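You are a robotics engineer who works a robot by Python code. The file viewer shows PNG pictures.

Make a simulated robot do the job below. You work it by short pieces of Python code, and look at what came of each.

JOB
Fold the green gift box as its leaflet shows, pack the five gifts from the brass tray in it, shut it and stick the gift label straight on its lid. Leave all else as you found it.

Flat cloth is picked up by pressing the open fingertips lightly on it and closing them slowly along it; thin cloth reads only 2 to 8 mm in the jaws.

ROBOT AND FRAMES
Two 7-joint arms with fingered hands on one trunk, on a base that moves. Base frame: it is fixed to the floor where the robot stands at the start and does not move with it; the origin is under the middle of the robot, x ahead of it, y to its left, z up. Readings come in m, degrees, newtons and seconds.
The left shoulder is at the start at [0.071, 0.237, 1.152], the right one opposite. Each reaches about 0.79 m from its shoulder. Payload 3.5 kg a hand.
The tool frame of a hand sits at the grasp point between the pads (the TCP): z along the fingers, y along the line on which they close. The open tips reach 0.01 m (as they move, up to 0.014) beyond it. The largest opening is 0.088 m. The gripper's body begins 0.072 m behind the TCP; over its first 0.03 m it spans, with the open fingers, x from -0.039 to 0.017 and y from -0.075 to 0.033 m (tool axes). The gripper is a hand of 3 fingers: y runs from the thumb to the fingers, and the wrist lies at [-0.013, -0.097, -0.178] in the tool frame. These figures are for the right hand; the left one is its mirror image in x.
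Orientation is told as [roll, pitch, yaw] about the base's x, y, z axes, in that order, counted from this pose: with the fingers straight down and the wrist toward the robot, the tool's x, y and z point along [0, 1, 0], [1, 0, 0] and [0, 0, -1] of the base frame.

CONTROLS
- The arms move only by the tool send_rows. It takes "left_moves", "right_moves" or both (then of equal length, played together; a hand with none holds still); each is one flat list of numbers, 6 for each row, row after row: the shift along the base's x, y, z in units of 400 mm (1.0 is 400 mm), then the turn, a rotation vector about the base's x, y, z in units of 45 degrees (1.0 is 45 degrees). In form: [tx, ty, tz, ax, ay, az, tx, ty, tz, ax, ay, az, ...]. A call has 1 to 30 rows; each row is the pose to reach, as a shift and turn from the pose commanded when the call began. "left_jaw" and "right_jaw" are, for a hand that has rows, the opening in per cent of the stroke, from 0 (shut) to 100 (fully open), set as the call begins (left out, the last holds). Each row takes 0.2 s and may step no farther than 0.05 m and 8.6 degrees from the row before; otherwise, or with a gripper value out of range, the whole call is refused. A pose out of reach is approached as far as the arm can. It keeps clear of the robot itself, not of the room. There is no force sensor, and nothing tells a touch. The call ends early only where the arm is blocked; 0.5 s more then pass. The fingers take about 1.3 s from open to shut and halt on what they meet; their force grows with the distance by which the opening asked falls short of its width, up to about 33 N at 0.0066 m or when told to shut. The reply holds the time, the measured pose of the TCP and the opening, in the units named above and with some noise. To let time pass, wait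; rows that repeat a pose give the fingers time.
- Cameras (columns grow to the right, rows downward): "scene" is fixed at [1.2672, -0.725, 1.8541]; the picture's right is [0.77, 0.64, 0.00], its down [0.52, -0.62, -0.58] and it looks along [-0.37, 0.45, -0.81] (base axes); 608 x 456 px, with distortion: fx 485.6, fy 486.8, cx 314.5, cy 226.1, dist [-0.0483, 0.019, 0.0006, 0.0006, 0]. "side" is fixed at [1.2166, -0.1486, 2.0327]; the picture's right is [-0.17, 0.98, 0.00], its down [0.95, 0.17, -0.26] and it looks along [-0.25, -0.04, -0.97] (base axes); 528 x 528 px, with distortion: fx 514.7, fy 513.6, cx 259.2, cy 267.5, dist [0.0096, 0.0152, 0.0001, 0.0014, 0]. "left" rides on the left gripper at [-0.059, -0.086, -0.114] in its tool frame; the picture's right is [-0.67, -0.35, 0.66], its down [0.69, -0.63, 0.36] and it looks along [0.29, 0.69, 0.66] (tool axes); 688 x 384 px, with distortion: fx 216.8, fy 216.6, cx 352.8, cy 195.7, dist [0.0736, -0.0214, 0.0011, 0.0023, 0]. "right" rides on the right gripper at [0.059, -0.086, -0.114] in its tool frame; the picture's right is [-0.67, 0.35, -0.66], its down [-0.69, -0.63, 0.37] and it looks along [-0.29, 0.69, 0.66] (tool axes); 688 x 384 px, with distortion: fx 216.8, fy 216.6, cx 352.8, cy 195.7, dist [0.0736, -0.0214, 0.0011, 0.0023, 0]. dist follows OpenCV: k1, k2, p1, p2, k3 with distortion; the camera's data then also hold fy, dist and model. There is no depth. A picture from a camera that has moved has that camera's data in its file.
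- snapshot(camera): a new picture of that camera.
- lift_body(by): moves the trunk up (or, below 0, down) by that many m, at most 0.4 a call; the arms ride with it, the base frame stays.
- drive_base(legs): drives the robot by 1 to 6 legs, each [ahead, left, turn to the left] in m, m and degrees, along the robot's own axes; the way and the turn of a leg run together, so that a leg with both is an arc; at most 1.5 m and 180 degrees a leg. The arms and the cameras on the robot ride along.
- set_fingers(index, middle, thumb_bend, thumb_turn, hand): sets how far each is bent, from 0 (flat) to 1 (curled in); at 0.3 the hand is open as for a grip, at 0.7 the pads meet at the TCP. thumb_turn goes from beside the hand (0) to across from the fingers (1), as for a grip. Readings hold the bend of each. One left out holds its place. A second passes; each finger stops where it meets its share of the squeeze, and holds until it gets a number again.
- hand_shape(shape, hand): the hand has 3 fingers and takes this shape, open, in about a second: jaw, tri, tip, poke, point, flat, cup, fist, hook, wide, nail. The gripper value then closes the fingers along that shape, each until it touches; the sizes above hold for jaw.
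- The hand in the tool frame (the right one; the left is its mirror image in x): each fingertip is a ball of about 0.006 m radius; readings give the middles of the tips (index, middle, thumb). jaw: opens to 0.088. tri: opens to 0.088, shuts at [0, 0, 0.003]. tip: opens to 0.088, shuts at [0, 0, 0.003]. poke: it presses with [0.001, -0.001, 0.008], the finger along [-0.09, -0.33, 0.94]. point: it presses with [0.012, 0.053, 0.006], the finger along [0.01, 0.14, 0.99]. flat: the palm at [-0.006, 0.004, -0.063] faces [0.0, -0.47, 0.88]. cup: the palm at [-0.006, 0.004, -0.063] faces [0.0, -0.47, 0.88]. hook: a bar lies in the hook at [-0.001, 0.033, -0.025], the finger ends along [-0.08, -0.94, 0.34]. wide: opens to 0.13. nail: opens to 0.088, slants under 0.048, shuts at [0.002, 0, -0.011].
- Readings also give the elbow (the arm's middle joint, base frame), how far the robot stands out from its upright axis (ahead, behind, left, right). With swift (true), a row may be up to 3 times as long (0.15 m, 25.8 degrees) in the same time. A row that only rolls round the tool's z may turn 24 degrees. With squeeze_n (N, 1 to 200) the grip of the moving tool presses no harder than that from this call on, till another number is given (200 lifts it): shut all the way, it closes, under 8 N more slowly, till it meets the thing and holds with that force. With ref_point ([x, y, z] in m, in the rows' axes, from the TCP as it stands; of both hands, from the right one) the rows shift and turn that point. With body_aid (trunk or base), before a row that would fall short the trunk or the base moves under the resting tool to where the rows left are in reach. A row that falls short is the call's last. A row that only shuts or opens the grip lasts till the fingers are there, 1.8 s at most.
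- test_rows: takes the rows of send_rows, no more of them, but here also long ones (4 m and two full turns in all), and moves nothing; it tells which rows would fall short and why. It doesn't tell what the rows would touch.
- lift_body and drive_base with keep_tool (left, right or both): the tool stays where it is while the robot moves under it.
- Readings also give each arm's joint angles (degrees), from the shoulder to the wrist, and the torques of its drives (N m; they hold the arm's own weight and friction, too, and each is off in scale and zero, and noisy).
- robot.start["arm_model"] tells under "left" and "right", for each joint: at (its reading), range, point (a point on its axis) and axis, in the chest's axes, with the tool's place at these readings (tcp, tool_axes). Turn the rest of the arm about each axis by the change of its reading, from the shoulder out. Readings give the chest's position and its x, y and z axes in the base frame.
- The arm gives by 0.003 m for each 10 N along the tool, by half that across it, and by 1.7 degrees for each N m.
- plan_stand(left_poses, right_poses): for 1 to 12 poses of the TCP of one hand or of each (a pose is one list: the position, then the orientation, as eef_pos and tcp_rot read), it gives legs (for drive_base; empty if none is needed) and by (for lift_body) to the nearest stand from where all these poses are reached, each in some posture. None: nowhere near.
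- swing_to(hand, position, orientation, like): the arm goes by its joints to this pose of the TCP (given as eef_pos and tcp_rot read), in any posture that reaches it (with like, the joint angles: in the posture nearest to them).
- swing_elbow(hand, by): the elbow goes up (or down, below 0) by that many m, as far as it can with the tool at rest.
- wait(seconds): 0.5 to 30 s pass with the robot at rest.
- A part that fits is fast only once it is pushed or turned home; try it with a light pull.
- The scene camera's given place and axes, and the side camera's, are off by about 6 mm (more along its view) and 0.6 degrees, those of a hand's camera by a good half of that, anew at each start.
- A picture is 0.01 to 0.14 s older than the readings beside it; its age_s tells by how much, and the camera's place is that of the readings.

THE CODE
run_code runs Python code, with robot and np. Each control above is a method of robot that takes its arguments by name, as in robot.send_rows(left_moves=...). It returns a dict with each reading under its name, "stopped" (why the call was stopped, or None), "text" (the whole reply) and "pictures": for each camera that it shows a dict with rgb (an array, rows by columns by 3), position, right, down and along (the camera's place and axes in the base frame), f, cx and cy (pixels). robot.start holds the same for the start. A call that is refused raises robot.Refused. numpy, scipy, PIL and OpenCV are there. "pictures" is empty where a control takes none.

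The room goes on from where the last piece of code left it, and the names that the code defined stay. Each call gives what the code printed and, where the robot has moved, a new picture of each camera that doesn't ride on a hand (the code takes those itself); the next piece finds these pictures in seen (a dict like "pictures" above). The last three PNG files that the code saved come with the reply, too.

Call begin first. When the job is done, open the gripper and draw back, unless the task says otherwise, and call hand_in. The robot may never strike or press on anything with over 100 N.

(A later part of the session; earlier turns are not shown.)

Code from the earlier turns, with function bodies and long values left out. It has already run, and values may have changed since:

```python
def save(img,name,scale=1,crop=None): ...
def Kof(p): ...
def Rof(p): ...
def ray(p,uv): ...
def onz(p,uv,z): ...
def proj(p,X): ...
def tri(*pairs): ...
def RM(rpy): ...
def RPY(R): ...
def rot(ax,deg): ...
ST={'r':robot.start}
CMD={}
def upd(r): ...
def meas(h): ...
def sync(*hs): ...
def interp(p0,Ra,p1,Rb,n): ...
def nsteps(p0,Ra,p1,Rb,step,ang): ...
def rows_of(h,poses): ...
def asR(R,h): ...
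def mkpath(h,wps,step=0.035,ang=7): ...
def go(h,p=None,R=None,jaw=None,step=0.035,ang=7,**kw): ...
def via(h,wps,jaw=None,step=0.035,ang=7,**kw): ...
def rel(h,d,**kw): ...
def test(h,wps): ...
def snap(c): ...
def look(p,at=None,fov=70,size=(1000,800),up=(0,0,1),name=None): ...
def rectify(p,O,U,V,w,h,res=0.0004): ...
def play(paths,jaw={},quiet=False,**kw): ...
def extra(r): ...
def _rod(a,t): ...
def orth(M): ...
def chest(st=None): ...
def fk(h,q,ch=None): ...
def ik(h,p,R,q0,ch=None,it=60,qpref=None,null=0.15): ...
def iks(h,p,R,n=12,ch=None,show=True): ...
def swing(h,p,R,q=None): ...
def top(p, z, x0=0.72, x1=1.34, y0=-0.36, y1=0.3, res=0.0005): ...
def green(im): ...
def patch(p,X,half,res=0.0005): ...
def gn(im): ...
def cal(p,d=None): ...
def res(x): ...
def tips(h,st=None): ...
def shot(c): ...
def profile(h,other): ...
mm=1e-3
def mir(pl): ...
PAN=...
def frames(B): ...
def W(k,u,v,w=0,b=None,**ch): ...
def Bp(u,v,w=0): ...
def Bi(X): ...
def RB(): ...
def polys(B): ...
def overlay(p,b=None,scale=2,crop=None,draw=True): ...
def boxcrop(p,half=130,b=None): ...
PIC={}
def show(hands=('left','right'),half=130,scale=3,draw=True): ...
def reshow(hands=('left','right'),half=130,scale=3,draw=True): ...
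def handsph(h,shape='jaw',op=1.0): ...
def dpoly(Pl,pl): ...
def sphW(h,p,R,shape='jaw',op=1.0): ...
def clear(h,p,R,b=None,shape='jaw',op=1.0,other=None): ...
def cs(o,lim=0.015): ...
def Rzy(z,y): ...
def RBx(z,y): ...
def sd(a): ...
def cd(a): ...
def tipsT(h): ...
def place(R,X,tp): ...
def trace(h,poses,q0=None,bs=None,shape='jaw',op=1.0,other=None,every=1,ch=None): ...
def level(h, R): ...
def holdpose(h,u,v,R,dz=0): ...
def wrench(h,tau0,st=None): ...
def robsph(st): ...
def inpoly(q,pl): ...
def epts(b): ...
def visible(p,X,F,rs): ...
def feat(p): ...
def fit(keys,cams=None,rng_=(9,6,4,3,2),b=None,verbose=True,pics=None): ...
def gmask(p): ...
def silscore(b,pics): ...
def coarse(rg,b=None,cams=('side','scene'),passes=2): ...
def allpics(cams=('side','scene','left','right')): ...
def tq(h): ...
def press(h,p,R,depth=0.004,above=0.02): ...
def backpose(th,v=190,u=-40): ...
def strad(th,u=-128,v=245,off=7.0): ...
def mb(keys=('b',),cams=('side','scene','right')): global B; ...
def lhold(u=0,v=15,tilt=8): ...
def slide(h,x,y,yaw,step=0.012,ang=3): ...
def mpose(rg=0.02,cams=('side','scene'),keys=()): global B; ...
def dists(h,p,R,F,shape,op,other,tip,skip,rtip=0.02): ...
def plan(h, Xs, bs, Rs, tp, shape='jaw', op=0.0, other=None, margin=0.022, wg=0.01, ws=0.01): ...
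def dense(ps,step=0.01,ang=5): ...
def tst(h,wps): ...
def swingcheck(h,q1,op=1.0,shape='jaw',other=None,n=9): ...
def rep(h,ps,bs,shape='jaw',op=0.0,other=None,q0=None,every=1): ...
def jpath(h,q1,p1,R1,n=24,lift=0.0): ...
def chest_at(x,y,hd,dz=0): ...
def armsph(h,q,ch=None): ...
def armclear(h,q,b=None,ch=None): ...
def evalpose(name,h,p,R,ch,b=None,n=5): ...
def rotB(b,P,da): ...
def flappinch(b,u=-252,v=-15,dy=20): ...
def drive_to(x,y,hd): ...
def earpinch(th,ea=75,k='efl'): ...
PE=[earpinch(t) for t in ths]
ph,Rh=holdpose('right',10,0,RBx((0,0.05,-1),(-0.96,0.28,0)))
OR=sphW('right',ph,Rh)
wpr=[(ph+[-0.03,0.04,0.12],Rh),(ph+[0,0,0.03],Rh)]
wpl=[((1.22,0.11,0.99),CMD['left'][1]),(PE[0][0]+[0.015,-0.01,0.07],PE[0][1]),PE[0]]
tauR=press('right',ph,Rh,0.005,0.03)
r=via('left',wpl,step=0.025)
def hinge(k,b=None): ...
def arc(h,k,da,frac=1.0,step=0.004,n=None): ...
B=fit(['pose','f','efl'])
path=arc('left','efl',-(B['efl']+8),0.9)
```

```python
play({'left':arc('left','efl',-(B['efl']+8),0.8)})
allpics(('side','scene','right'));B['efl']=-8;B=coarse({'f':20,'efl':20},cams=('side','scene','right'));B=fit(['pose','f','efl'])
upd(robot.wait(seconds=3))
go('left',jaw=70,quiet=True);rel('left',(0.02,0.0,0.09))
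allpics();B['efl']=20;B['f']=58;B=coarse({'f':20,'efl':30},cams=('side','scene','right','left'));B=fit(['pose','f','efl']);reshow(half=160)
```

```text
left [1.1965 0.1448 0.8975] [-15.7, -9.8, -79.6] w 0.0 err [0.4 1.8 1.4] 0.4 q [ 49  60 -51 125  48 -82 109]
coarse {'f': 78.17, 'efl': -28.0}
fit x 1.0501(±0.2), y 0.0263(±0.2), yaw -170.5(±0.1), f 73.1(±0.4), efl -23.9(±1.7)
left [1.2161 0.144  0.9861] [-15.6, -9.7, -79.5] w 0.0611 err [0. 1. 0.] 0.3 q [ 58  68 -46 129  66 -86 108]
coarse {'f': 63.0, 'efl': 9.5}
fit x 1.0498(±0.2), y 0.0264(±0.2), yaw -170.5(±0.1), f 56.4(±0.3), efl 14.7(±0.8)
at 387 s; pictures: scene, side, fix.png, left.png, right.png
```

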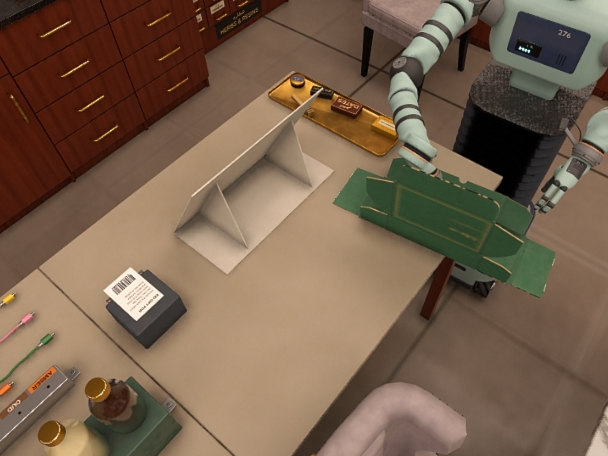

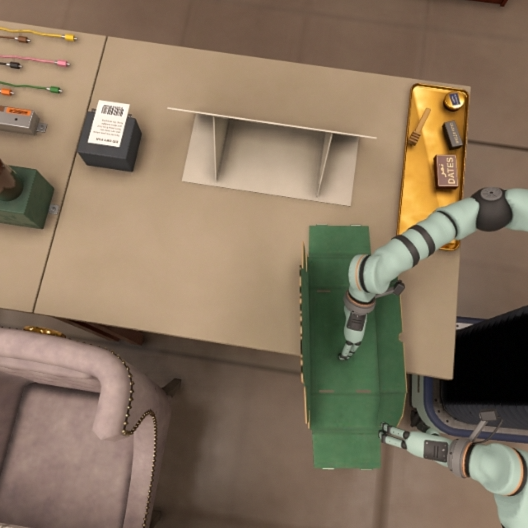

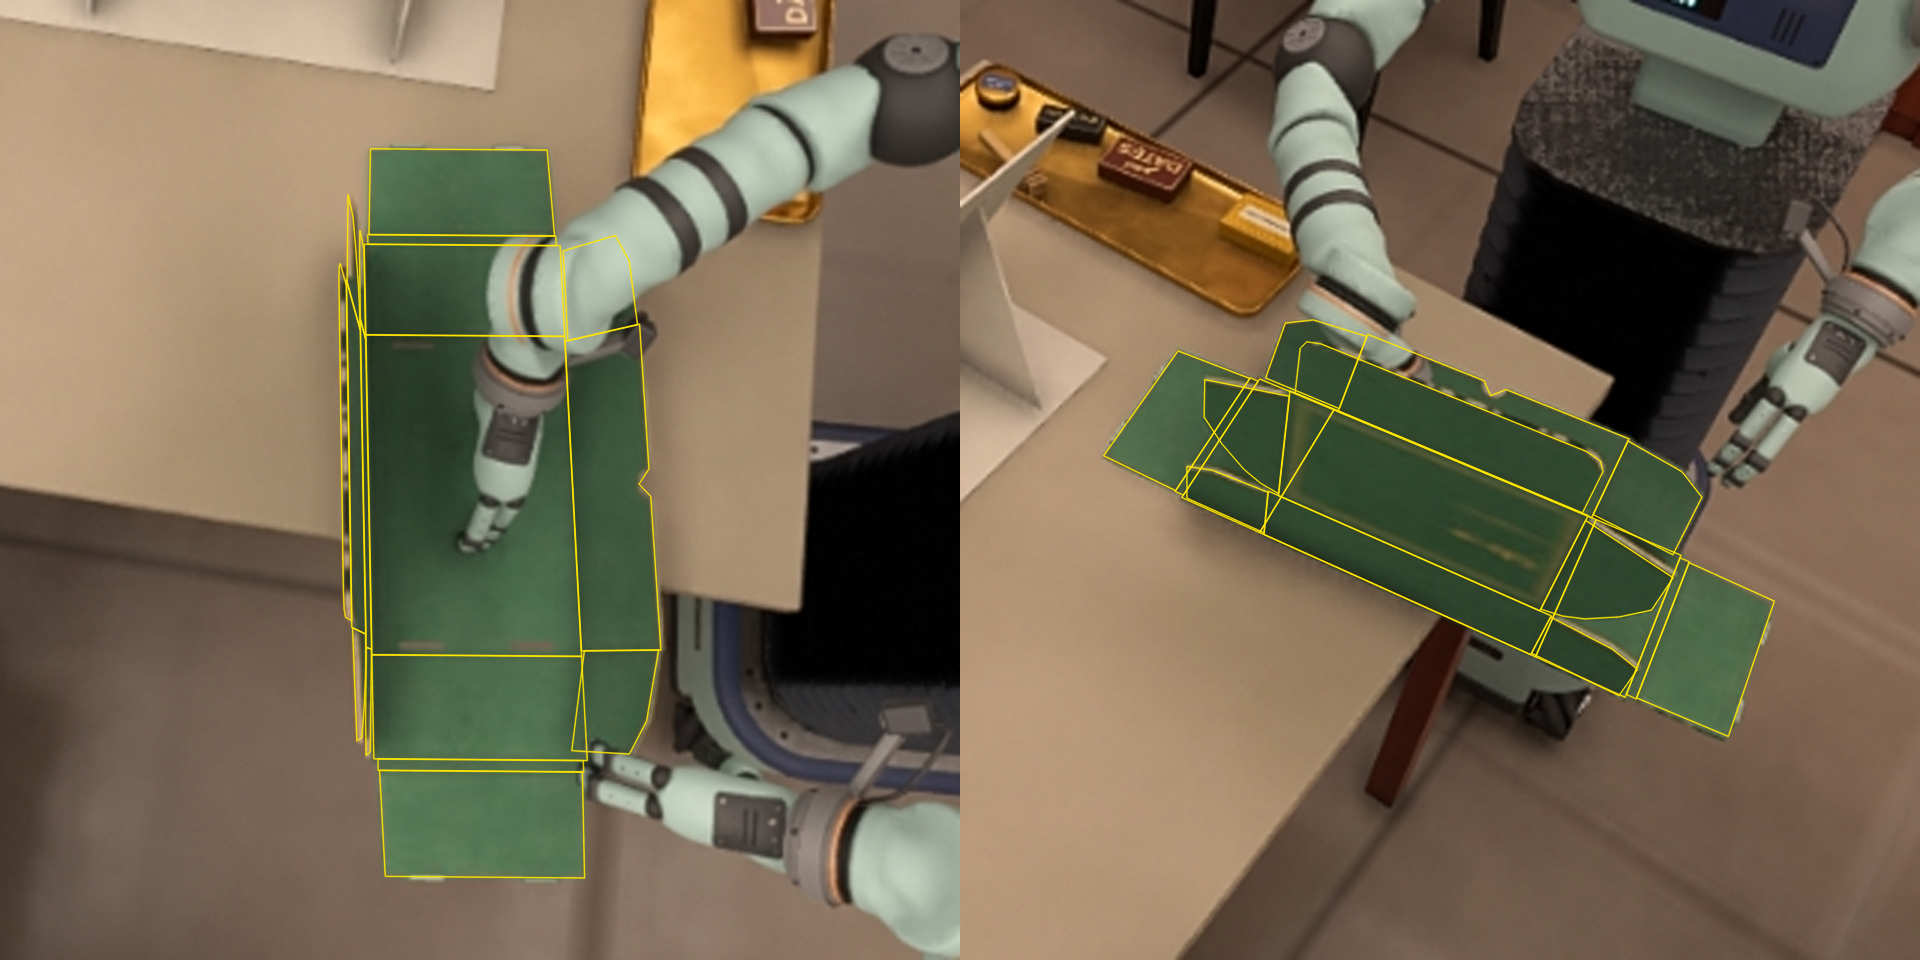

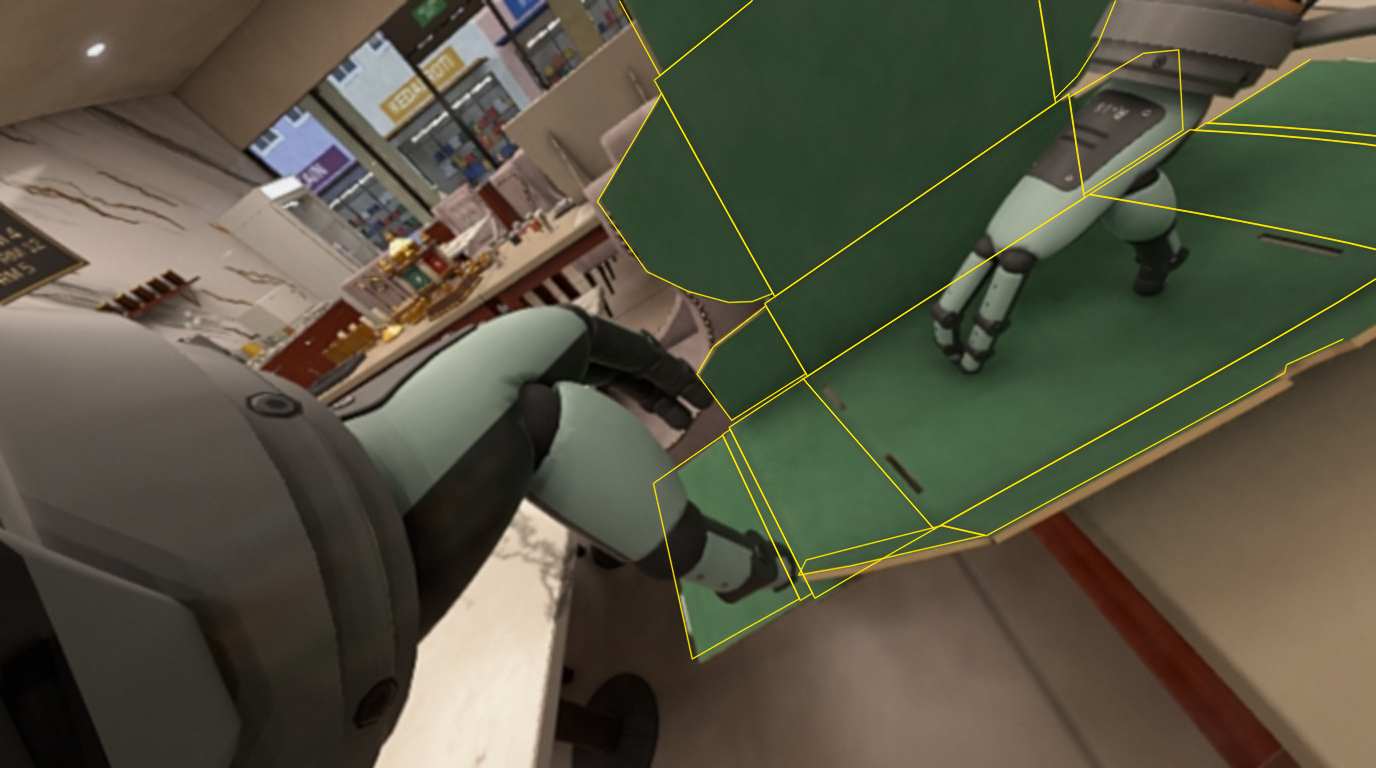

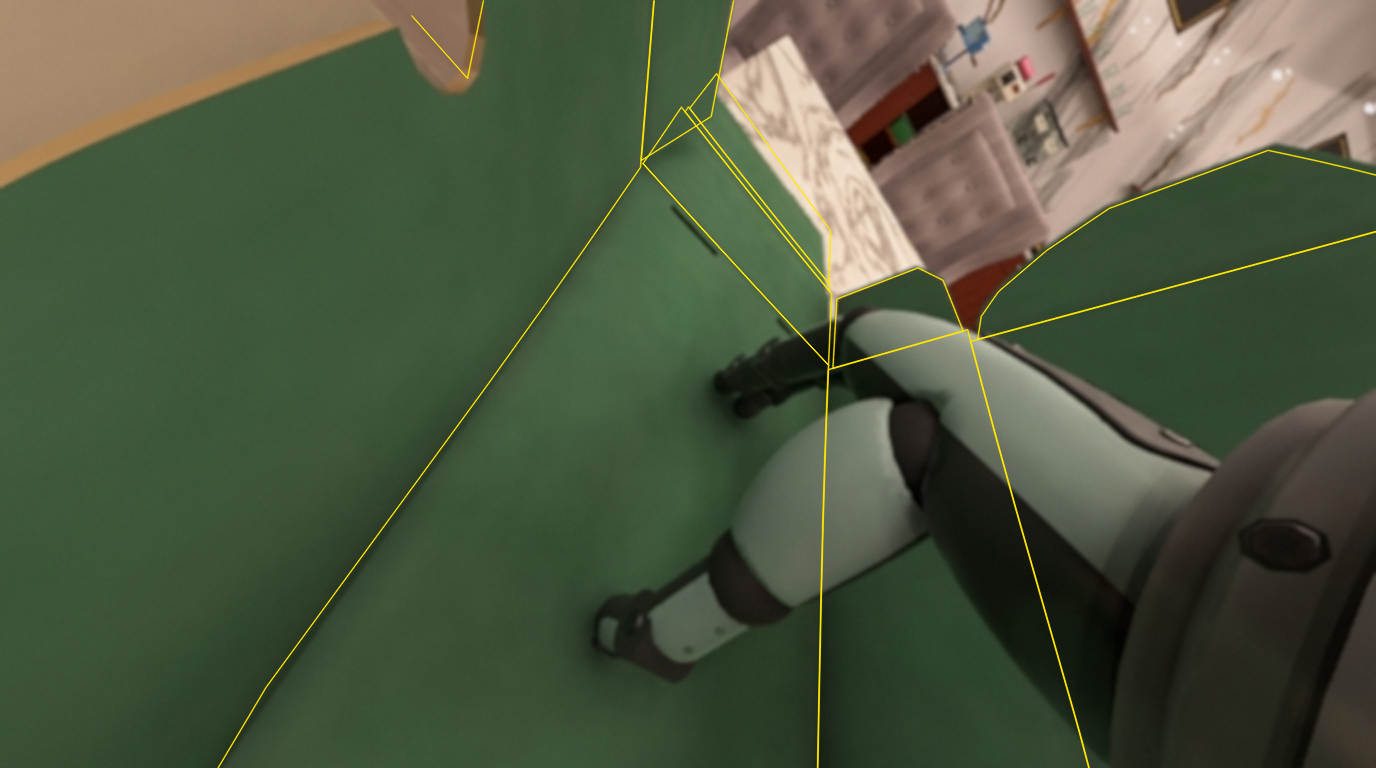

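```python
go('left',jaw=0,quiet=True,squeeze_n=20)
OR=sphW('right',*meas('right'))
def beak(h,R,n):
    # tool point of the shut fingertips that leads along n, on the tip's surface
    T=tipsT(h);s=T@(R.T@n);return T[np.argmax(s)]+0.0065*(R.T@n)
def pushpose(h,k,u,v,R,b,side=-1,gap=0.):
    n=frames(b)[k][0][:,2]*(-side)
    X=W(k,u,v,(-2.6-gap) if side<0 else gap,b=b);return X-R@beak(h,R,n),R
def fpose(th,gap=0.):
    a=np.interp(th,[55,90,120],[62,45,30]);R=RBx((0.25,sd(a),-cd(a)),(0.55,cd(a),sd(a)))
    return pushpose('left','f',-28,-143,R,dict(B,f=th),gap=gap)
ths=[56,70,85,100,112,120];PF=[fpose(t) for t in ths];pa=fpose(56,18)
wpl=[(pa[0]+[0.03,0.0,0.09],pa[1]),pa]
q=rep('left',mkpath('left',wpl),None,other=OR,every=2);rep('left',PF,[dict(B,f=t) for t in ths],other=OR,q0=q);tst('left',wpl+PF)
```

```text
0 z [ 0.25  0.25 -0.94] y [0.03 0.96 0.26] [ 55  65 -45 131  58 -88 108]  elb [1.49 0.42 1.08] {} {}
2 z [ 0.21  0.42 -0.88] y [0.13 0.89 0.45] [ 49  57 -44 135  41 -92 103]  elb [1.47 0.42 1.04] {} {}
4 z [ 0.2   0.57 -0.8 ] y [0.23 0.76 0.6 ] [ 42  49 -46 137  22 -89  93]  elb [1.45 0.43 0.99] {} {}
6 z [ 0.2   0.7  -0.68] y [0.32 0.61 0.73] [ 37  43 -49 136   2 -80  83]  elb [1.43 0.44 0.95] {} {}
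8 z [ 0.23  0.81 -0.54] y [0.42 0.42 0.81] [ 34  39 -52 133 -17 -69  75]  elb [1.41 0.46 0.93] {} {}
10 z [ 0.24  0.85 -0.46] y [0.46 0.32 0.83] [ 28  34 -55 126 -35 -58  74]  elb [1.39 0.48 0.9 ] {} {}
12 z [ 0.24  0.85 -0.46] y [0.46 0.32 0.83] [ 22  27 -55 115 -52 -50  80]  elb [1.36 0.51 0.88] {} {}
0 z [ 0.24  0.85 -0.46] y [0.46 0.32 0.83] [ 24  26 -53 114 -49 -47  77]  elb [1.36 0.5  0.88] {'f': -2, 'table': 7} {'Atable': 40}
1 z [ 0.24  0.79 -0.56] y [0.46 0.42 0.79] [ 26  26 -49 117 -31 -50  66]  elb [1.35 0.49 0.88] {'f': -2} {}
2 z [ 0.24  0.71 -0.66] y [0.46 0.51 0.73] [ 29  25 -46 117 -13 -55  60]  elb [1.35 0.47 0.89] {'f': -2} {}
3 z [ 0.24  0.62 -0.74] y [0.46 0.6  0.65] [ 33  25 -42 116   2 -60  56]  elb [1.35 0.45 0.9 ] {'f': -1} {}
4 z [ 0.24  0.54 -0.8 ] y [0.46 0.67 0.59] [ 37  25 -40 113  13 -63  55]  elb [1.35 0.43 0.91] {'f': -1} {}
5 z [ 0.24  0.49 -0.84] y [0.46 0.71 0.54] [ 39  24 -38 111  19 -65  54]  elb [1.34 0.42 0.92] {'f': -1} {}
every row is in reach
at 392 s; pictures: scene, side
```

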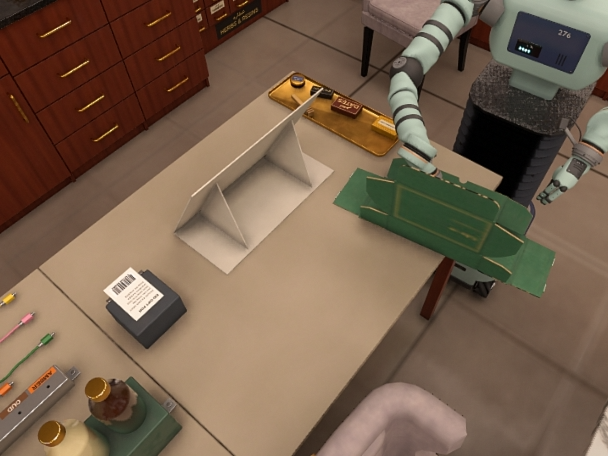

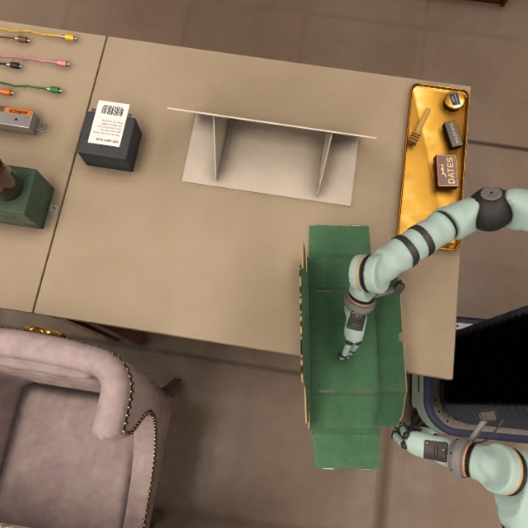

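```python
def fpose(th,gap=0.):
    a=np.interp(th,[55,90,120],[52,42,28]);R=RBx((0.25,sd(a),-cd(a)),(0.55,cd(a),sd(a)))
    return pushpose('left','f',-28,-143,R,dict(B,f=th),gap=gap)
pa=fpose(56,18);wpl=[(pa[0]+[0.03,0.0,0.09],pa[1]),pa]
r=via('left',wpl,step=0.025)
def setfold(h,posef,k,a0,a1,dwell,back,cams=('side','scene','right','left'),extra_keys=(),guess=None):
    global B
    sg=np.sign(a1-a0);ths=list(np.arange(a0,a1,5*sg))+[a1]
    r=play({h:dense([CMD[h]]+[posef(t) for t in ths],0.006)[1:]},quiet=True)
    allpics(cams);upd(robot.wait(seconds=dwell)) if dwell else None
    pics=[PIC[c] for c in cams]
    play({h:dense([CMD[h]]+[posef(t) for t in list(np.arange(a1,back,-5*sg))+[back]],0.008)[1:]},quiet=True)
    bb=fit(['pose',k],b=dict(B,**{k:a1}),pics=pics)
    allpics(cams);B.update(x=bb['x'],y=bb['y'],yaw=bb['yaw']);B[k]=a1-22*sg if guess is None else guess
    B=coarse({k:20},cams=cams);B=fit(['pose',k]+list(extra_keys))
if r['ok']: setfold('left',fpose,'f',56,110,15,65,extra_keys=['efl'])
reshow(half=160,hands=('left',))
```

```text
left [1.0471 0.1706 0.8906] [21.6, -49.9, -125.6] w 0.0 err [0.3 0.2 0.9] 0.2 q [ 49  39 -79 120 -22 -80 103]
fit x 1.0496(±0.2), y 0.0271(±0.1), yaw -170.6(±0.1), f 110.4(±0.4)
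coarse {'f': 90.0}
fit x 1.0496(±0.2), y 0.0272(±0.2), yaw -170.5(±0.1), f 86.9(±0.3), efl 14.6(±0.6)
at 421 s; pictures: scene, side, fix.png, left.png
```

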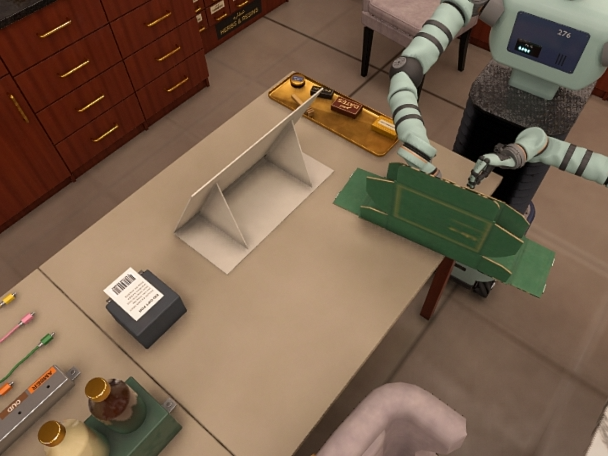

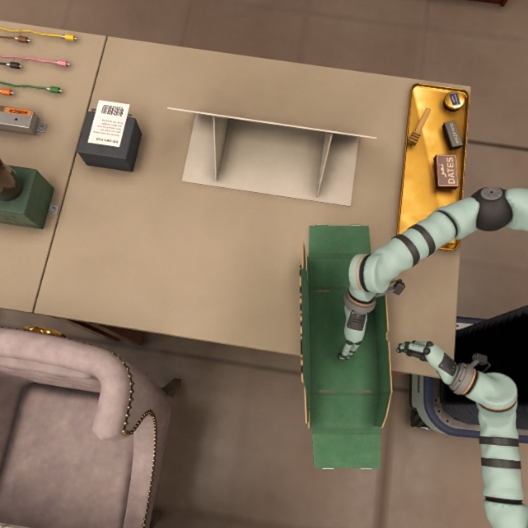

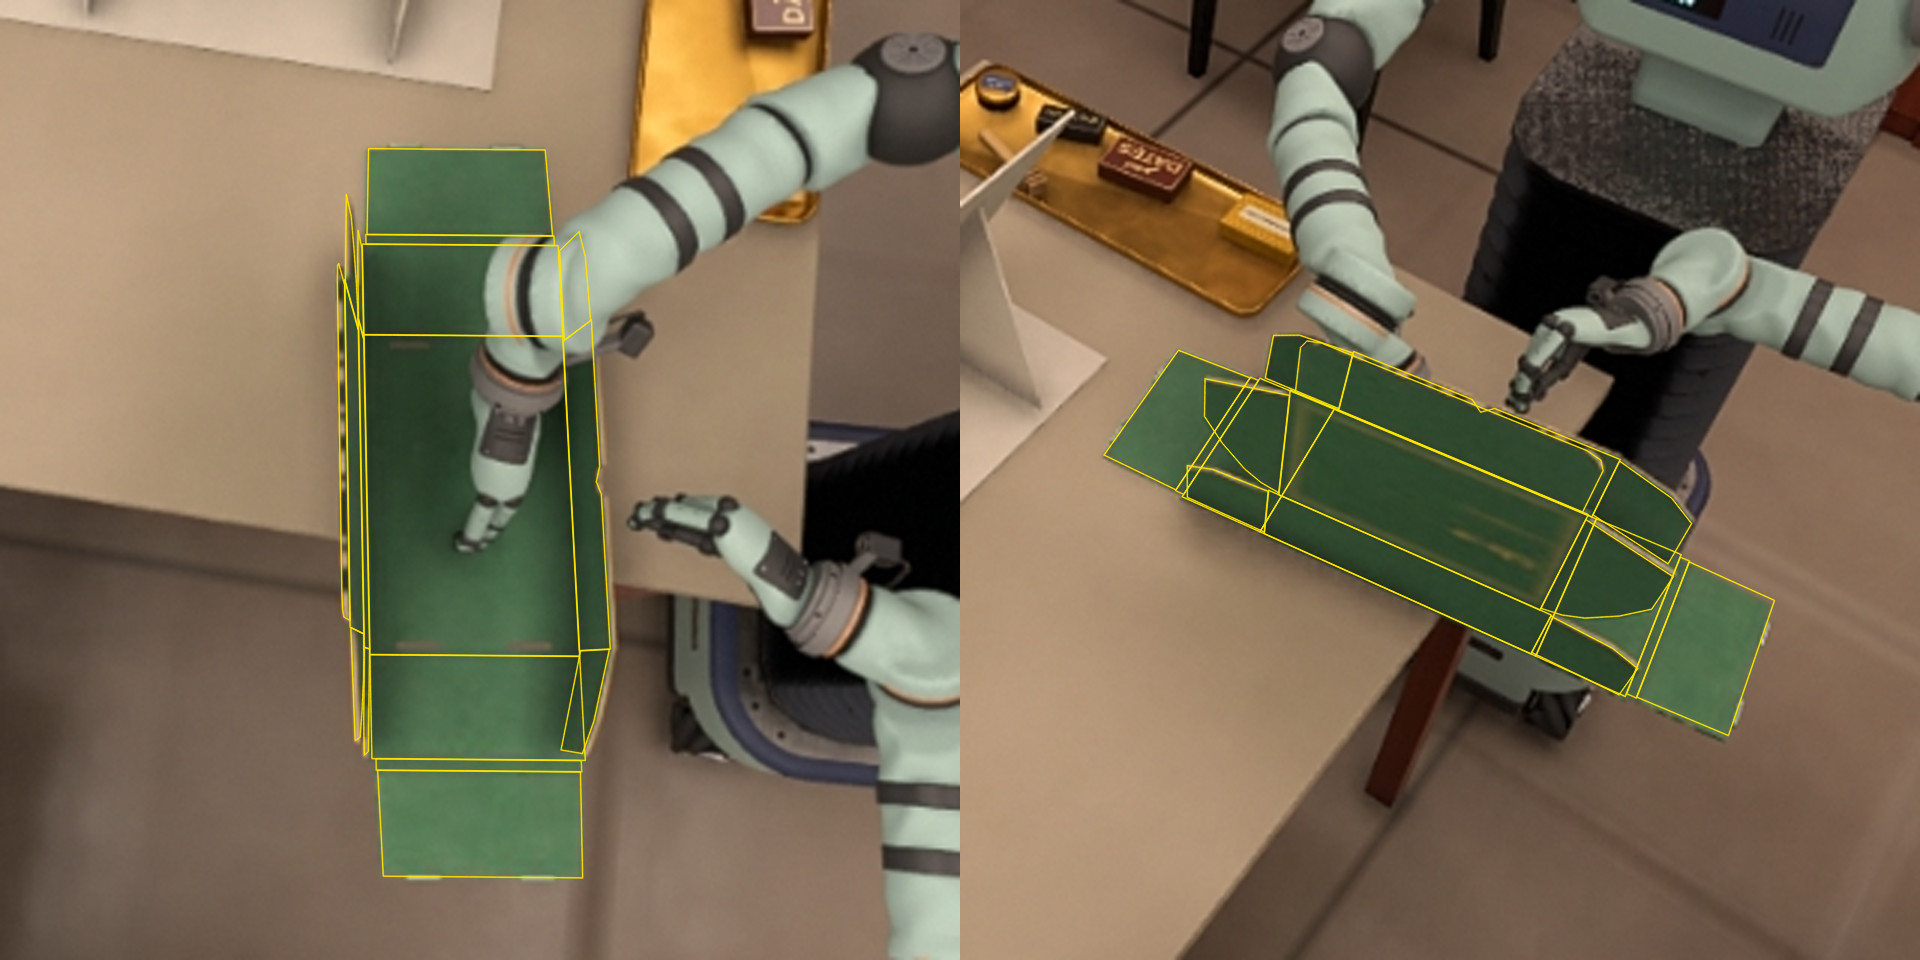

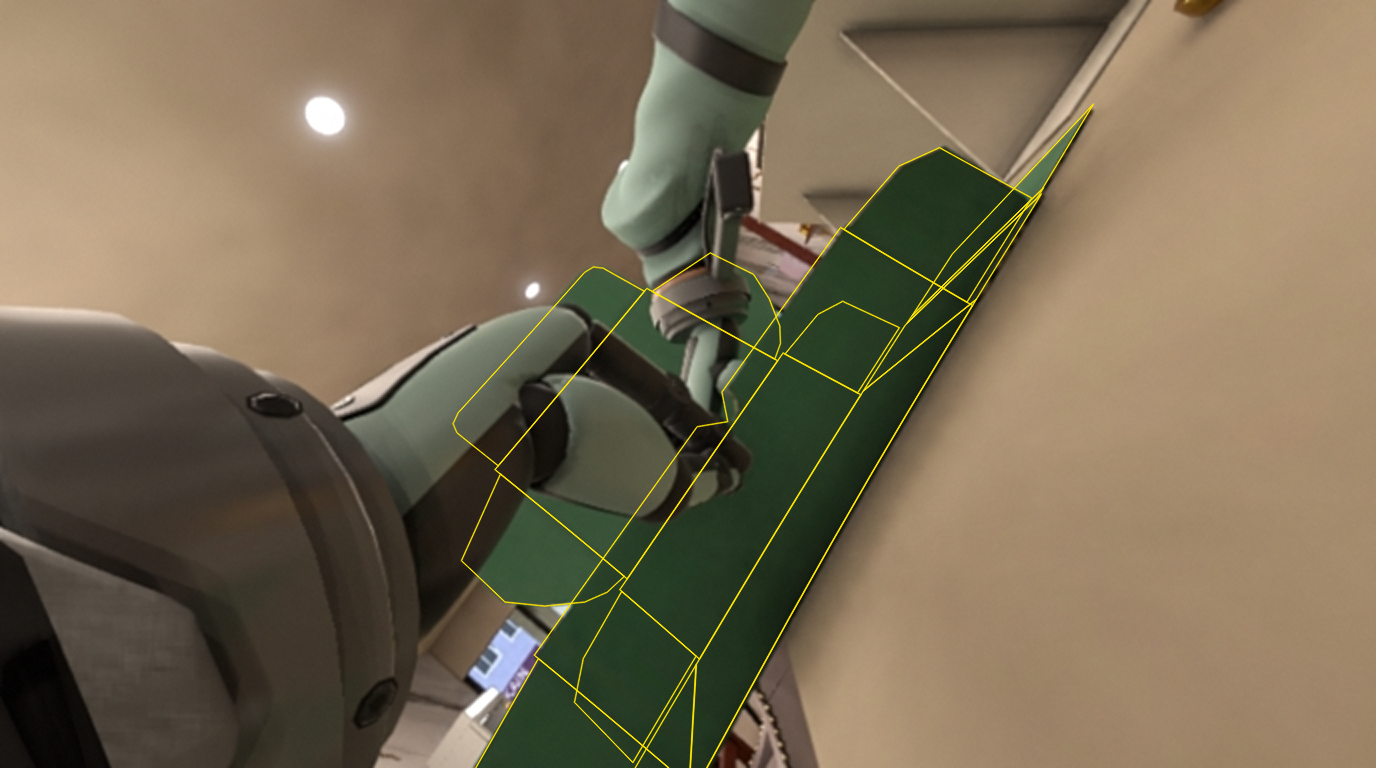

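```python
setfold('left',fpose,'f',70,112.5,12,65,extra_keys=['efl','b','efr'],guess=89)
for v,t,yd in ((-20,8,0.0),(-25,12,0.0),(-15,15,0.0),(-10,20,-0.1),(-20,10,0.3)):
    p_,R_=holdpose('right',20,v,RBx((0,sd(t),-cd(t)),(-1,yd,0)));print(v,t,yd,cs(clear('right',p_,R_,dict(B,b=111)),0.03))
```

```text
fit x 1.0496(±0.2), y 0.0271(±0.1), yaw -170.5(±0.1), f 112.9(±0.4)
coarse {'f': 91.0}
fit x 1.0495(±0.2), y 0.0269(±0.2), yaw -170.5(±0.1), f 88.7(±0.3), efl 14.0(±0.6), b 81.1(±0.1), efr -1.1(±0.8)
-20 8 0.0 {'base': -2, 'f': 16, 'lid': -12, 't': -6, 'efr': 19, 'dr': -15, 'table': 2}
-25 12 0.0 {'base': -2, 'f': 17, 'lid': 4, 't': 7, 'efr': 20, 'dr': 2, 'table': 2}
-15 15 0.0 {'base': -2, 'f': 11, 'lid': 4, 't': 7, 'efr': 13, 'dr': 2, 'table': 2}
-10 20 -0.1 {'base': -2, 'f': 1, 'lid': 7, 't': 11, 'efr': 3, 'dr': 4, 'table': 2}
-20 10 0.3 {'base': -2, 'f': 28, 'lid': 17, 't': 18, 'dr': 17, 'table': 2}
at 443 s; pictures: scene, side
```

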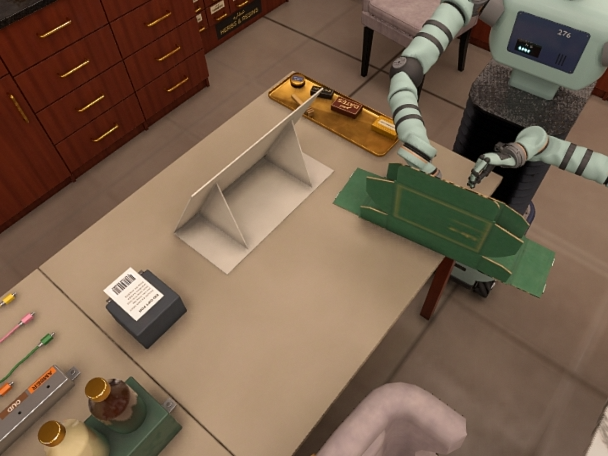

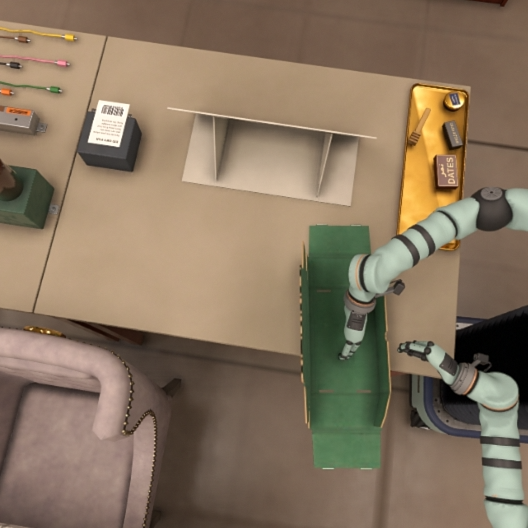

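```python
via('left',[(CMD['left'][0]+[0.02,0.03,0.08],None),((1.27,0.17,1.02),(0,-10,-115))],jaw=100)
rel('right',(0,0,0.018),quiet=True)
ph,Rh=holdpose('right',20,-20,RBx((0,sd(10),-cd(10)),(-1,0.3,0)));OR=sphW('right',ph,Rh)
tauR=press('right',ph,Rh,0.005,0.01)
def strad(th,u=-138,v=245,off=8.0):
    Rp=frames(dict(B,b=th))['b'][0]
    R=Rp@rot('z',-25)@Rzy((cd(10),0,sd(10)),(0,0,-1))
    return place(R,W('b',u,v,-2.5-off,b=dict(B,b=th)),(0.002,0.049,0.0025)),R
pa=strad(81,u=-215,off=22);pb=strad(81,off=22)
wpl=[pa,pb];q=rep('left',mkpath('left',wpl),None,op=1,other=OR,every=3)
ths=[81,95,110];rep('left',[strad(t) for t in ths],[dict(B,b=t) for t in ths],op=1,other=OR,q0=q);tst('left',wpl+[strad(t) for t in ths])
```

```text
left [1.2719 0.1718 1.0209] [0.1, -10.1, -115.3] w 0.0826 err [1.9 1.8 0.9] 0.3 q [ 76  93 -66 127  85 -47  47]
press right [-0.5 -0.2 -7.9] [0.8579 0.8597 0.8573]
0 z [ 0.18  0.08 -0.98] y [0.51 0.84 0.16] [ 74  89 -63 120  92 -47  45]  elb [1.53 0.48 1.2 ] {} {}
3 z [ 0.43 -0.09 -0.9 ] y [0.38 0.92 0.09] [ 68  80 -54 101 114 -50  37]  elb [1.51 0.45 1.16] {} {}
6 z [ 0.66 -0.2  -0.72] y [ 0.26  0.97 -0.02] [ 63  66 -42  81 126 -61  38]  elb [1.49 0.41 1.11] {} {}
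9 z [ 0.85 -0.24 -0.48] y [ 0.18  0.97 -0.17] [ 63  50 -27  57 129 -75  44]  elb [1.44 0.36 1.07] {} {}
12 z [ 0.89 -0.24 -0.38] y [ 0.16  0.96 -0.23] [ 65  39 -18  52 119 -77  51]  elb [1.39 0.34 1.05] {} {}
13 z [ 0.89 -0.24 -0.38] y [ 0.16  0.96 -0.23] [ 65  36 -18  54 115 -76  53]  elb [1.38 0.33 1.05] {} {}
0 z [ 0.89 -0.24 -0.38] y [ 0.16  0.96 -0.23] [ 62  37 -17  61 113 -75  57]  elb [1.39 0.34 1.04] {'dl': 1} {}
1 z [ 0.89 -0.14 -0.43] y [0.16 0.99 0.01] [ 48  39 -13  82 105 -64  51]  elb [1.41 0.39 0.99] {'dl': 1} {}
2 z [ 0.89 -0.02 -0.45] y [0.16 0.95 0.27] [ 36  38  -9  96  98 -52  37]  elb [1.42 0.44 0.95] {'dl': 1} {}
every row is in reach
at 451 s; pictures: scene, side
```

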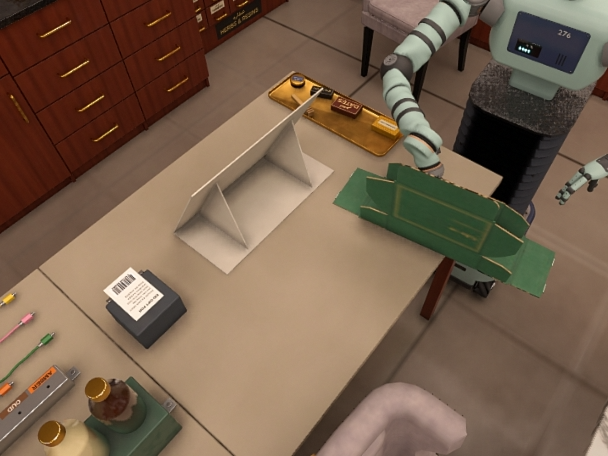

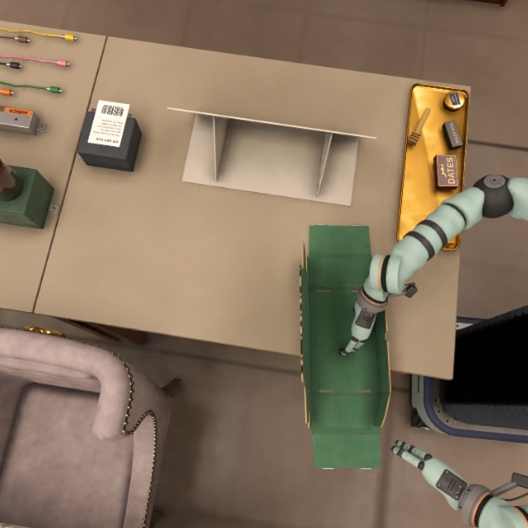

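```python
r=via('left',wpl,step=0.025)
if r['ok']: setfold('left',strad,'b',81,106,8,78,cams=('side','scene','right'),extra_keys=['dl'],guess=87)
reshow(half=160,hands=())
```

```text
left [ 1.2097 -0.0303  1.0278] [-66.7, 13.2, -89.9] w 0.0826 err [ 1.6 -0.4  0.3] 0.2 q [ 71  48 -46  56 137 -60  44]
fit x 1.0500(±0.2), y 0.0268(±0.2), yaw -170.4(±0.1), b 106.4(±0.1)
coarse {'b': 91.0}
fit x 1.0499(±0.2), y 0.0269(±0.2), yaw -170.4(±0.1), b 91.6(±0.1), dl 1.8(±0.8)
at 473 s; pictures: scene, side, fix.png
```

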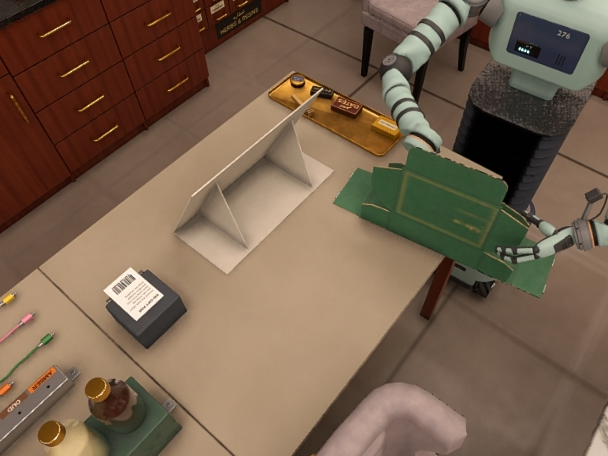

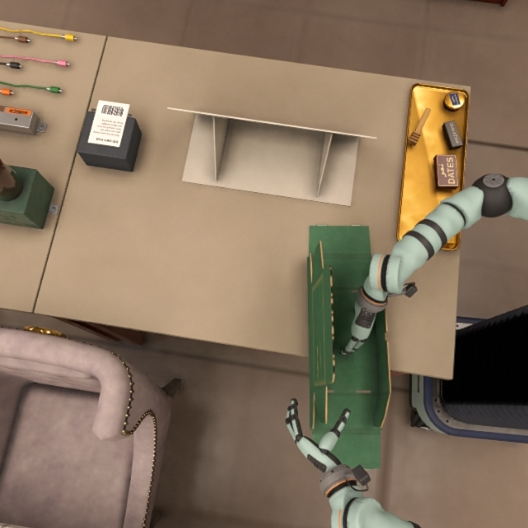

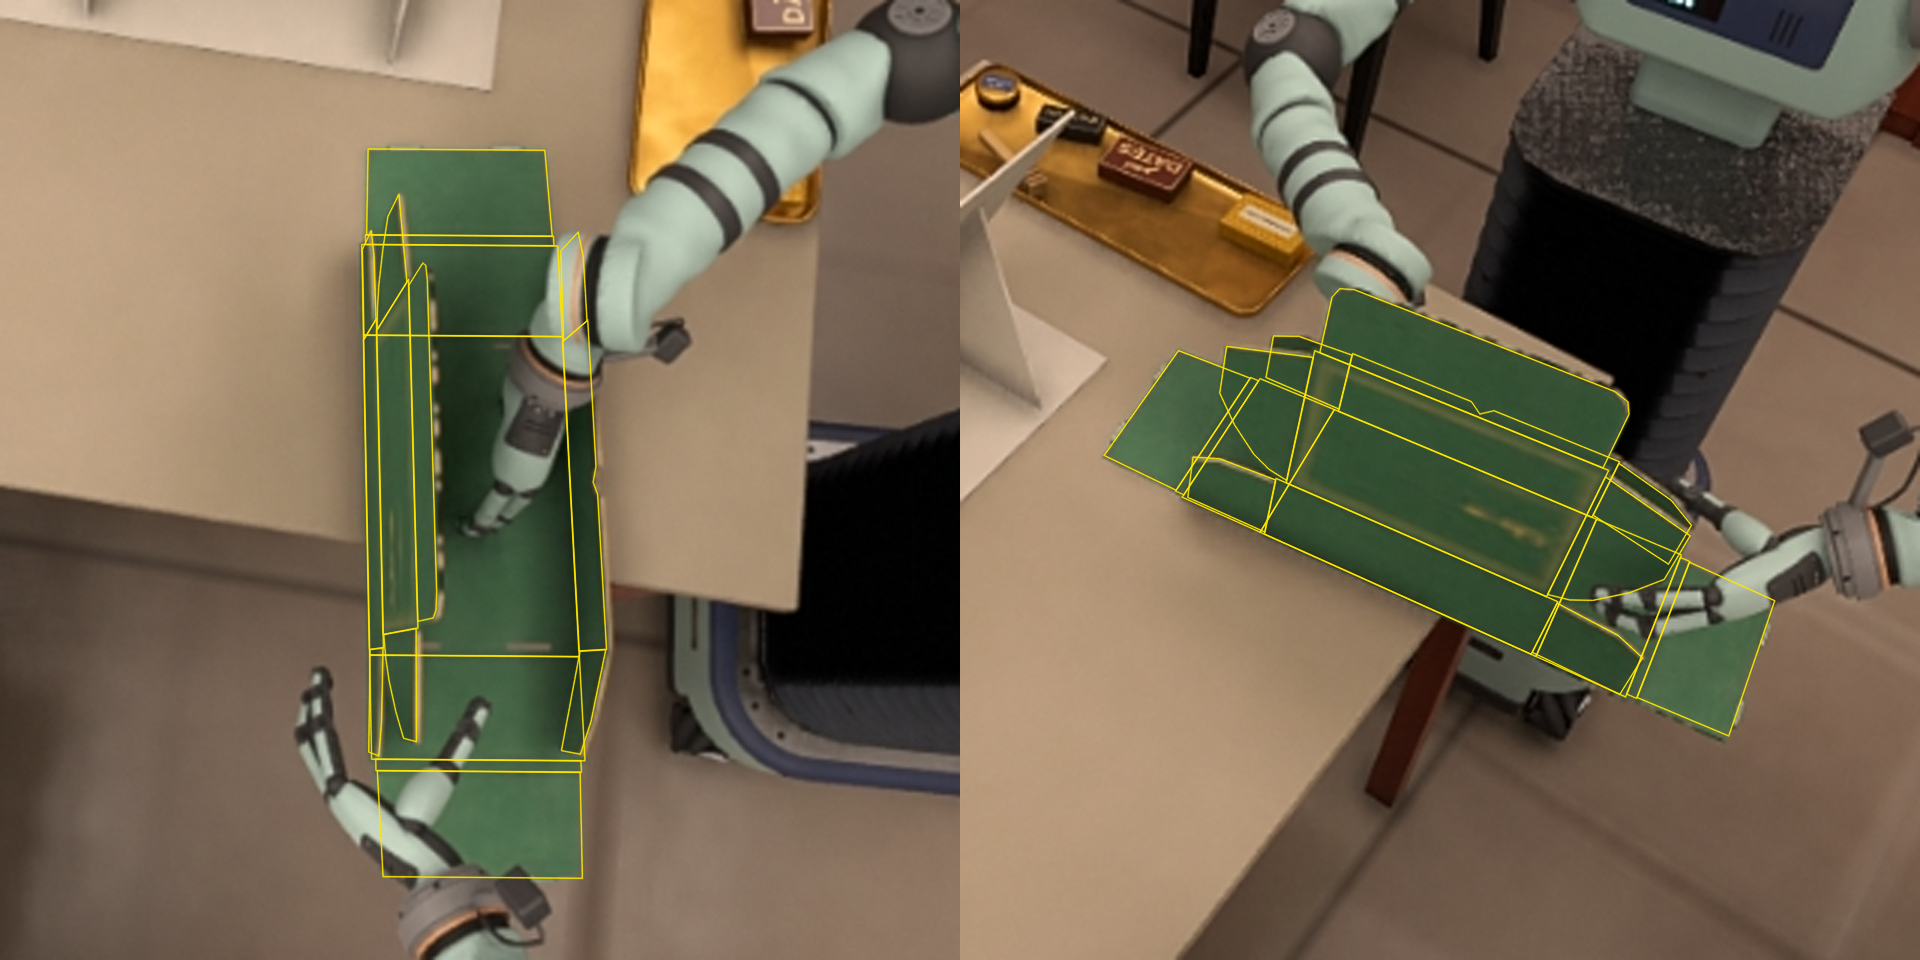

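```python
B['dl']=0
go('left',CMD['left'][0]-0.09*RB()[:,0]+[0,0,-0.01]);go('left',jaw=0,quiet=True)
def earR(h,k,th):
    sg=1 if k[2]=='r' else -1;fb=1 if k[1]=='b' else -1
    if fb>0: a=np.interp(th,[0,60,120],[-12,0,25]);pit=np.interp(th,[0,60,120],[35,35,35]);ya=np.interp(th,[0,120],[0,0])
    else: a=np.interp(th,[0,60,120],[55,35,5]);pit=np.interp(th,[0,60,120],[40,38,35])
    z=np.array([-sg*cd(a)*cd(pit),sd(a)*cd(pit),-sd(pit)])
    y=np.array([0,1,0.7]) if fb>0 else np.array([-sg*0.3,0.5,1])
    return RBx(z,y)
def earpose(h,k,th,gap=0.,hh=26,rad=60):
    sg=1 if k[2]=='r' else -1;fb=1 if k[1]=='b' else -1
    return pushpose(h,k,sg*(118+rad),fb*(78+hh),earR(h,k,th),dict(B,**{k:th}),gap=gap)
def earplan(h,k,a0=0):
    o='right' if h=='left' else 'left';O=sphW(o,*meas(o))
    sg=1 if k[2]=='r' else -1
    pb=earpose(h,k,a0,14);pa=(pb[0]+sg*0.045*RB()[:,0]+[0,0,0.03],pb[1])
    q=rep(h,mkpath(h,[pa,pb]),None,other=O,every=3)
    ths=[a0,30,60,90,112];P_=[earpose(h,k,t) for t in ths];rep(h,P_,[dict(B,**{k:t}) for t in ths],other=O,q0=q);tst(h,[pa,pb]+P_)
    return [pa,pb]
wpl=earplan('left','ebl')
```

```text
left [ 1.2974 -0.0114  1.0189] [-67.3, 15.9, -89.8] w 0.0799 err [ 1.2 -1.  -1. ] 0.2 q [ 68  52 -39  48 145 -75  41]
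0 z [ 0.88 -0.26 -0.4 ] y [ 0.2   0.96 -0.18] [ 66  46 -28  43 137 -79  35]  elb [1.42 0.35 1.07] {} {}
3 z [ 0.84 -0.23 -0.5 ] y [0.31 0.95 0.09] [ 69  33  -3  22 122 -88   6]  elb [1.37 0.32 1.06] {} {}
6 z [ 0.8  -0.17 -0.57] y [0.42 0.84 0.34] [ 73  29  21   5 107 -91 -25] e0.028 elb [1.35 0.31 1.08] {} {}
8 z [ 0.8  -0.17 -0.57] y [0.42 0.84 0.34] [ 72  24  33   5  93 -85 -30] e0.030 elb [1.33 0.31 1.06] {} {}
0 z [ 0.8  -0.17 -0.57] y [0.42 0.84 0.34] [ 66  19  40  20  87 -91 -21] e0.017 elb [1.32 0.32 1.03] {'ebl': 0} {}
1 z [ 0.81 -0.09 -0.57] y [0.35 0.86 0.38] [ 54  11  38  46  90 -94 -11]  elb [1.3  0.35 0.96] {'ebl': 1, 'sl': 8} {}
2 z [ 0.82 -0.   -0.57] y [0.29 0.87 0.41] [ 44   4  33  66  88 -89  -5]  elb [1.27 0.39 0.91] {'ebl': 2, 'sl': 8} {}
3 z [ 0.8   0.18 -0.57] y [0.15 0.87 0.48] [ 35  -3  25  81  80 -73  -7]  elb [1.24 0.44 0.88] {'ebl': 1, 'sl': 9} {'Ail': 27}
4 z [ 0.76  0.3  -0.57] y [0.06 0.85 0.53] [ 30  -4  18  85  72 -58  -9]  elb [1.23 0.46 0.87] {'base': 9, 'efl': -11, 'ebl': 0} {'Aefl': 39, 'Ail': 28}
left hand would fall short: row 1, 2, 3 (row 1: the arm is stretched; short by 0.043 m and 16.0 degrees; another posture of the arm reaches the last pose; with body_aid the robot looks for a place from which the rows are in reach)
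at 480 s; pictures: scene, side
```

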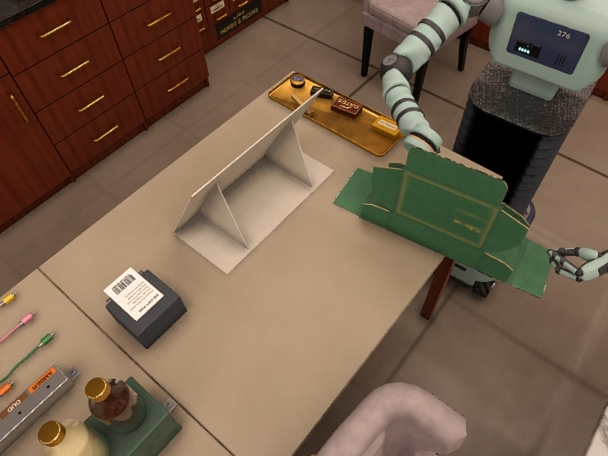

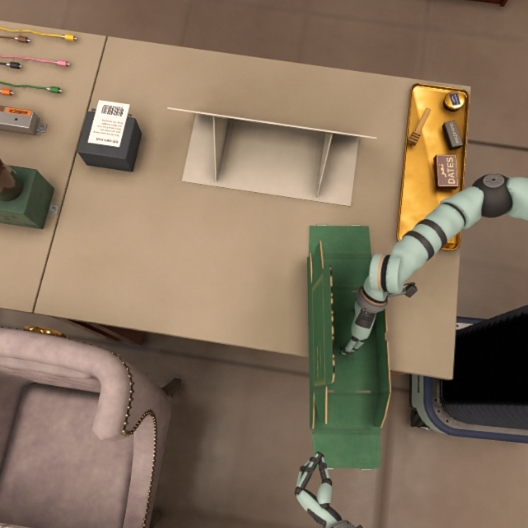

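```python
r=upd(robot.drive_base(legs=[[0.06,0.01,0]],keep_tool='both'));print(r['robot x, y, heading'],r['stopped'],extra(r),meas('right')[0]-CMD['right'][0],np.round(Bi(tips('right')),1),np.round(wrench('right',tauR),1));sync('left')
def earR(h,k,th):
    sg=1 if k[2]=='r' else -1;fb=1 if k[1]=='b' else -1
    if fb>0: a=np.interp(th,[0,60,120],[-12,-8,-3]);pit=np.interp(th,[0,60,120],[38,42,45])
    else: a=np.interp(th,[0,60,120],[55,35,5]);pit=np.interp(th,[0,60,120],[42,42,42])
    z=np.array([-sg*cd(a)*cd(pit),sd(a)*cd(pit),-sd(pit)])
    y=np.array([-sg*np.interp(th,[0,120],[0,0.8]),1,0.7]) if fb>0 else np.array([-sg*0.6,0.3,1])
    return RBx(z,y)
allpics();B=fit(['pose','b','f'])
wpl=earplan('left','ebl')
```

```text
[1.0151, 0.5743, -85.1] None  [-0.0015  0.0015  0.0052] [[-26.9  -9.9   6.5]
 [-23.8   4.2   7.8]
 [ 69.5 -34.1   7.7]] [ -1.5   3.4 -10.2]
fit x 1.0504(±0.2), y 0.0264(±0.2), yaw -170.5(±0.1), b 92.3(±0.1), f 88.5(±0.3)
0 z [ 0.87 -0.25 -0.42] y [ 0.2   0.97 -0.17] [ 53  57 -29  71 135 -66  41]  elb [1.49 0.35 1.05] {} {}
3 z [ 0.81 -0.22 -0.54] y [0.34 0.93 0.13] [ 48  41 -12  61 126 -76  15]  elb [1.44 0.33 0.99] {} {}
6 z [ 0.77 -0.16 -0.62] y [0.43 0.85 0.31] [ 49  29   0  50 119 -81  -6]  elb [1.39 0.32 0.97] {} {}
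7 z [ 0.77 -0.16 -0.62] y [0.43 0.85 0.31] [ 49  26   1  49 115 -79  -8]  elb [1.37 0.31 0.96] {} {}
0 z [ 0.77 -0.16 -0.62] y [0.43 0.85 0.31] [ 46  25   1  56 114 -79  -5]  elb [1.37 0.33 0.95] {'ebl': -1} {}
1 z [ 0.75 -0.13 -0.64] y [0.45 0.81 0.36] [ 38  26   1  69 112 -77  -4]  elb [1.38 0.36 0.92] {'ebl': 2, 'sl': 9} {}
2 z [ 0.74 -0.1  -0.67] y [0.48 0.77 0.41] [ 33  25  -1  78 109 -74  -5]  elb [1.38 0.38 0.91] {'ebl': 1, 'sl': 9} {}
3 z [ 0.72 -0.07 -0.69] y [0.51 0.73 0.46] [ 32  23  -4  83 105 -70  -7]  elb [1.37 0.39 0.9 ] {'ebl': -1, 'sl': 10} {}
4 z [ 0.71 -0.05 -0.7 ] y [0.53 0.7  0.49] [ 33  22  -6  83 102 -67 -10]  elb [1.36 0.39 0.9 ] {'ebl': -2} {}
every row is in reach
at 486 s; pictures: scene, side
```

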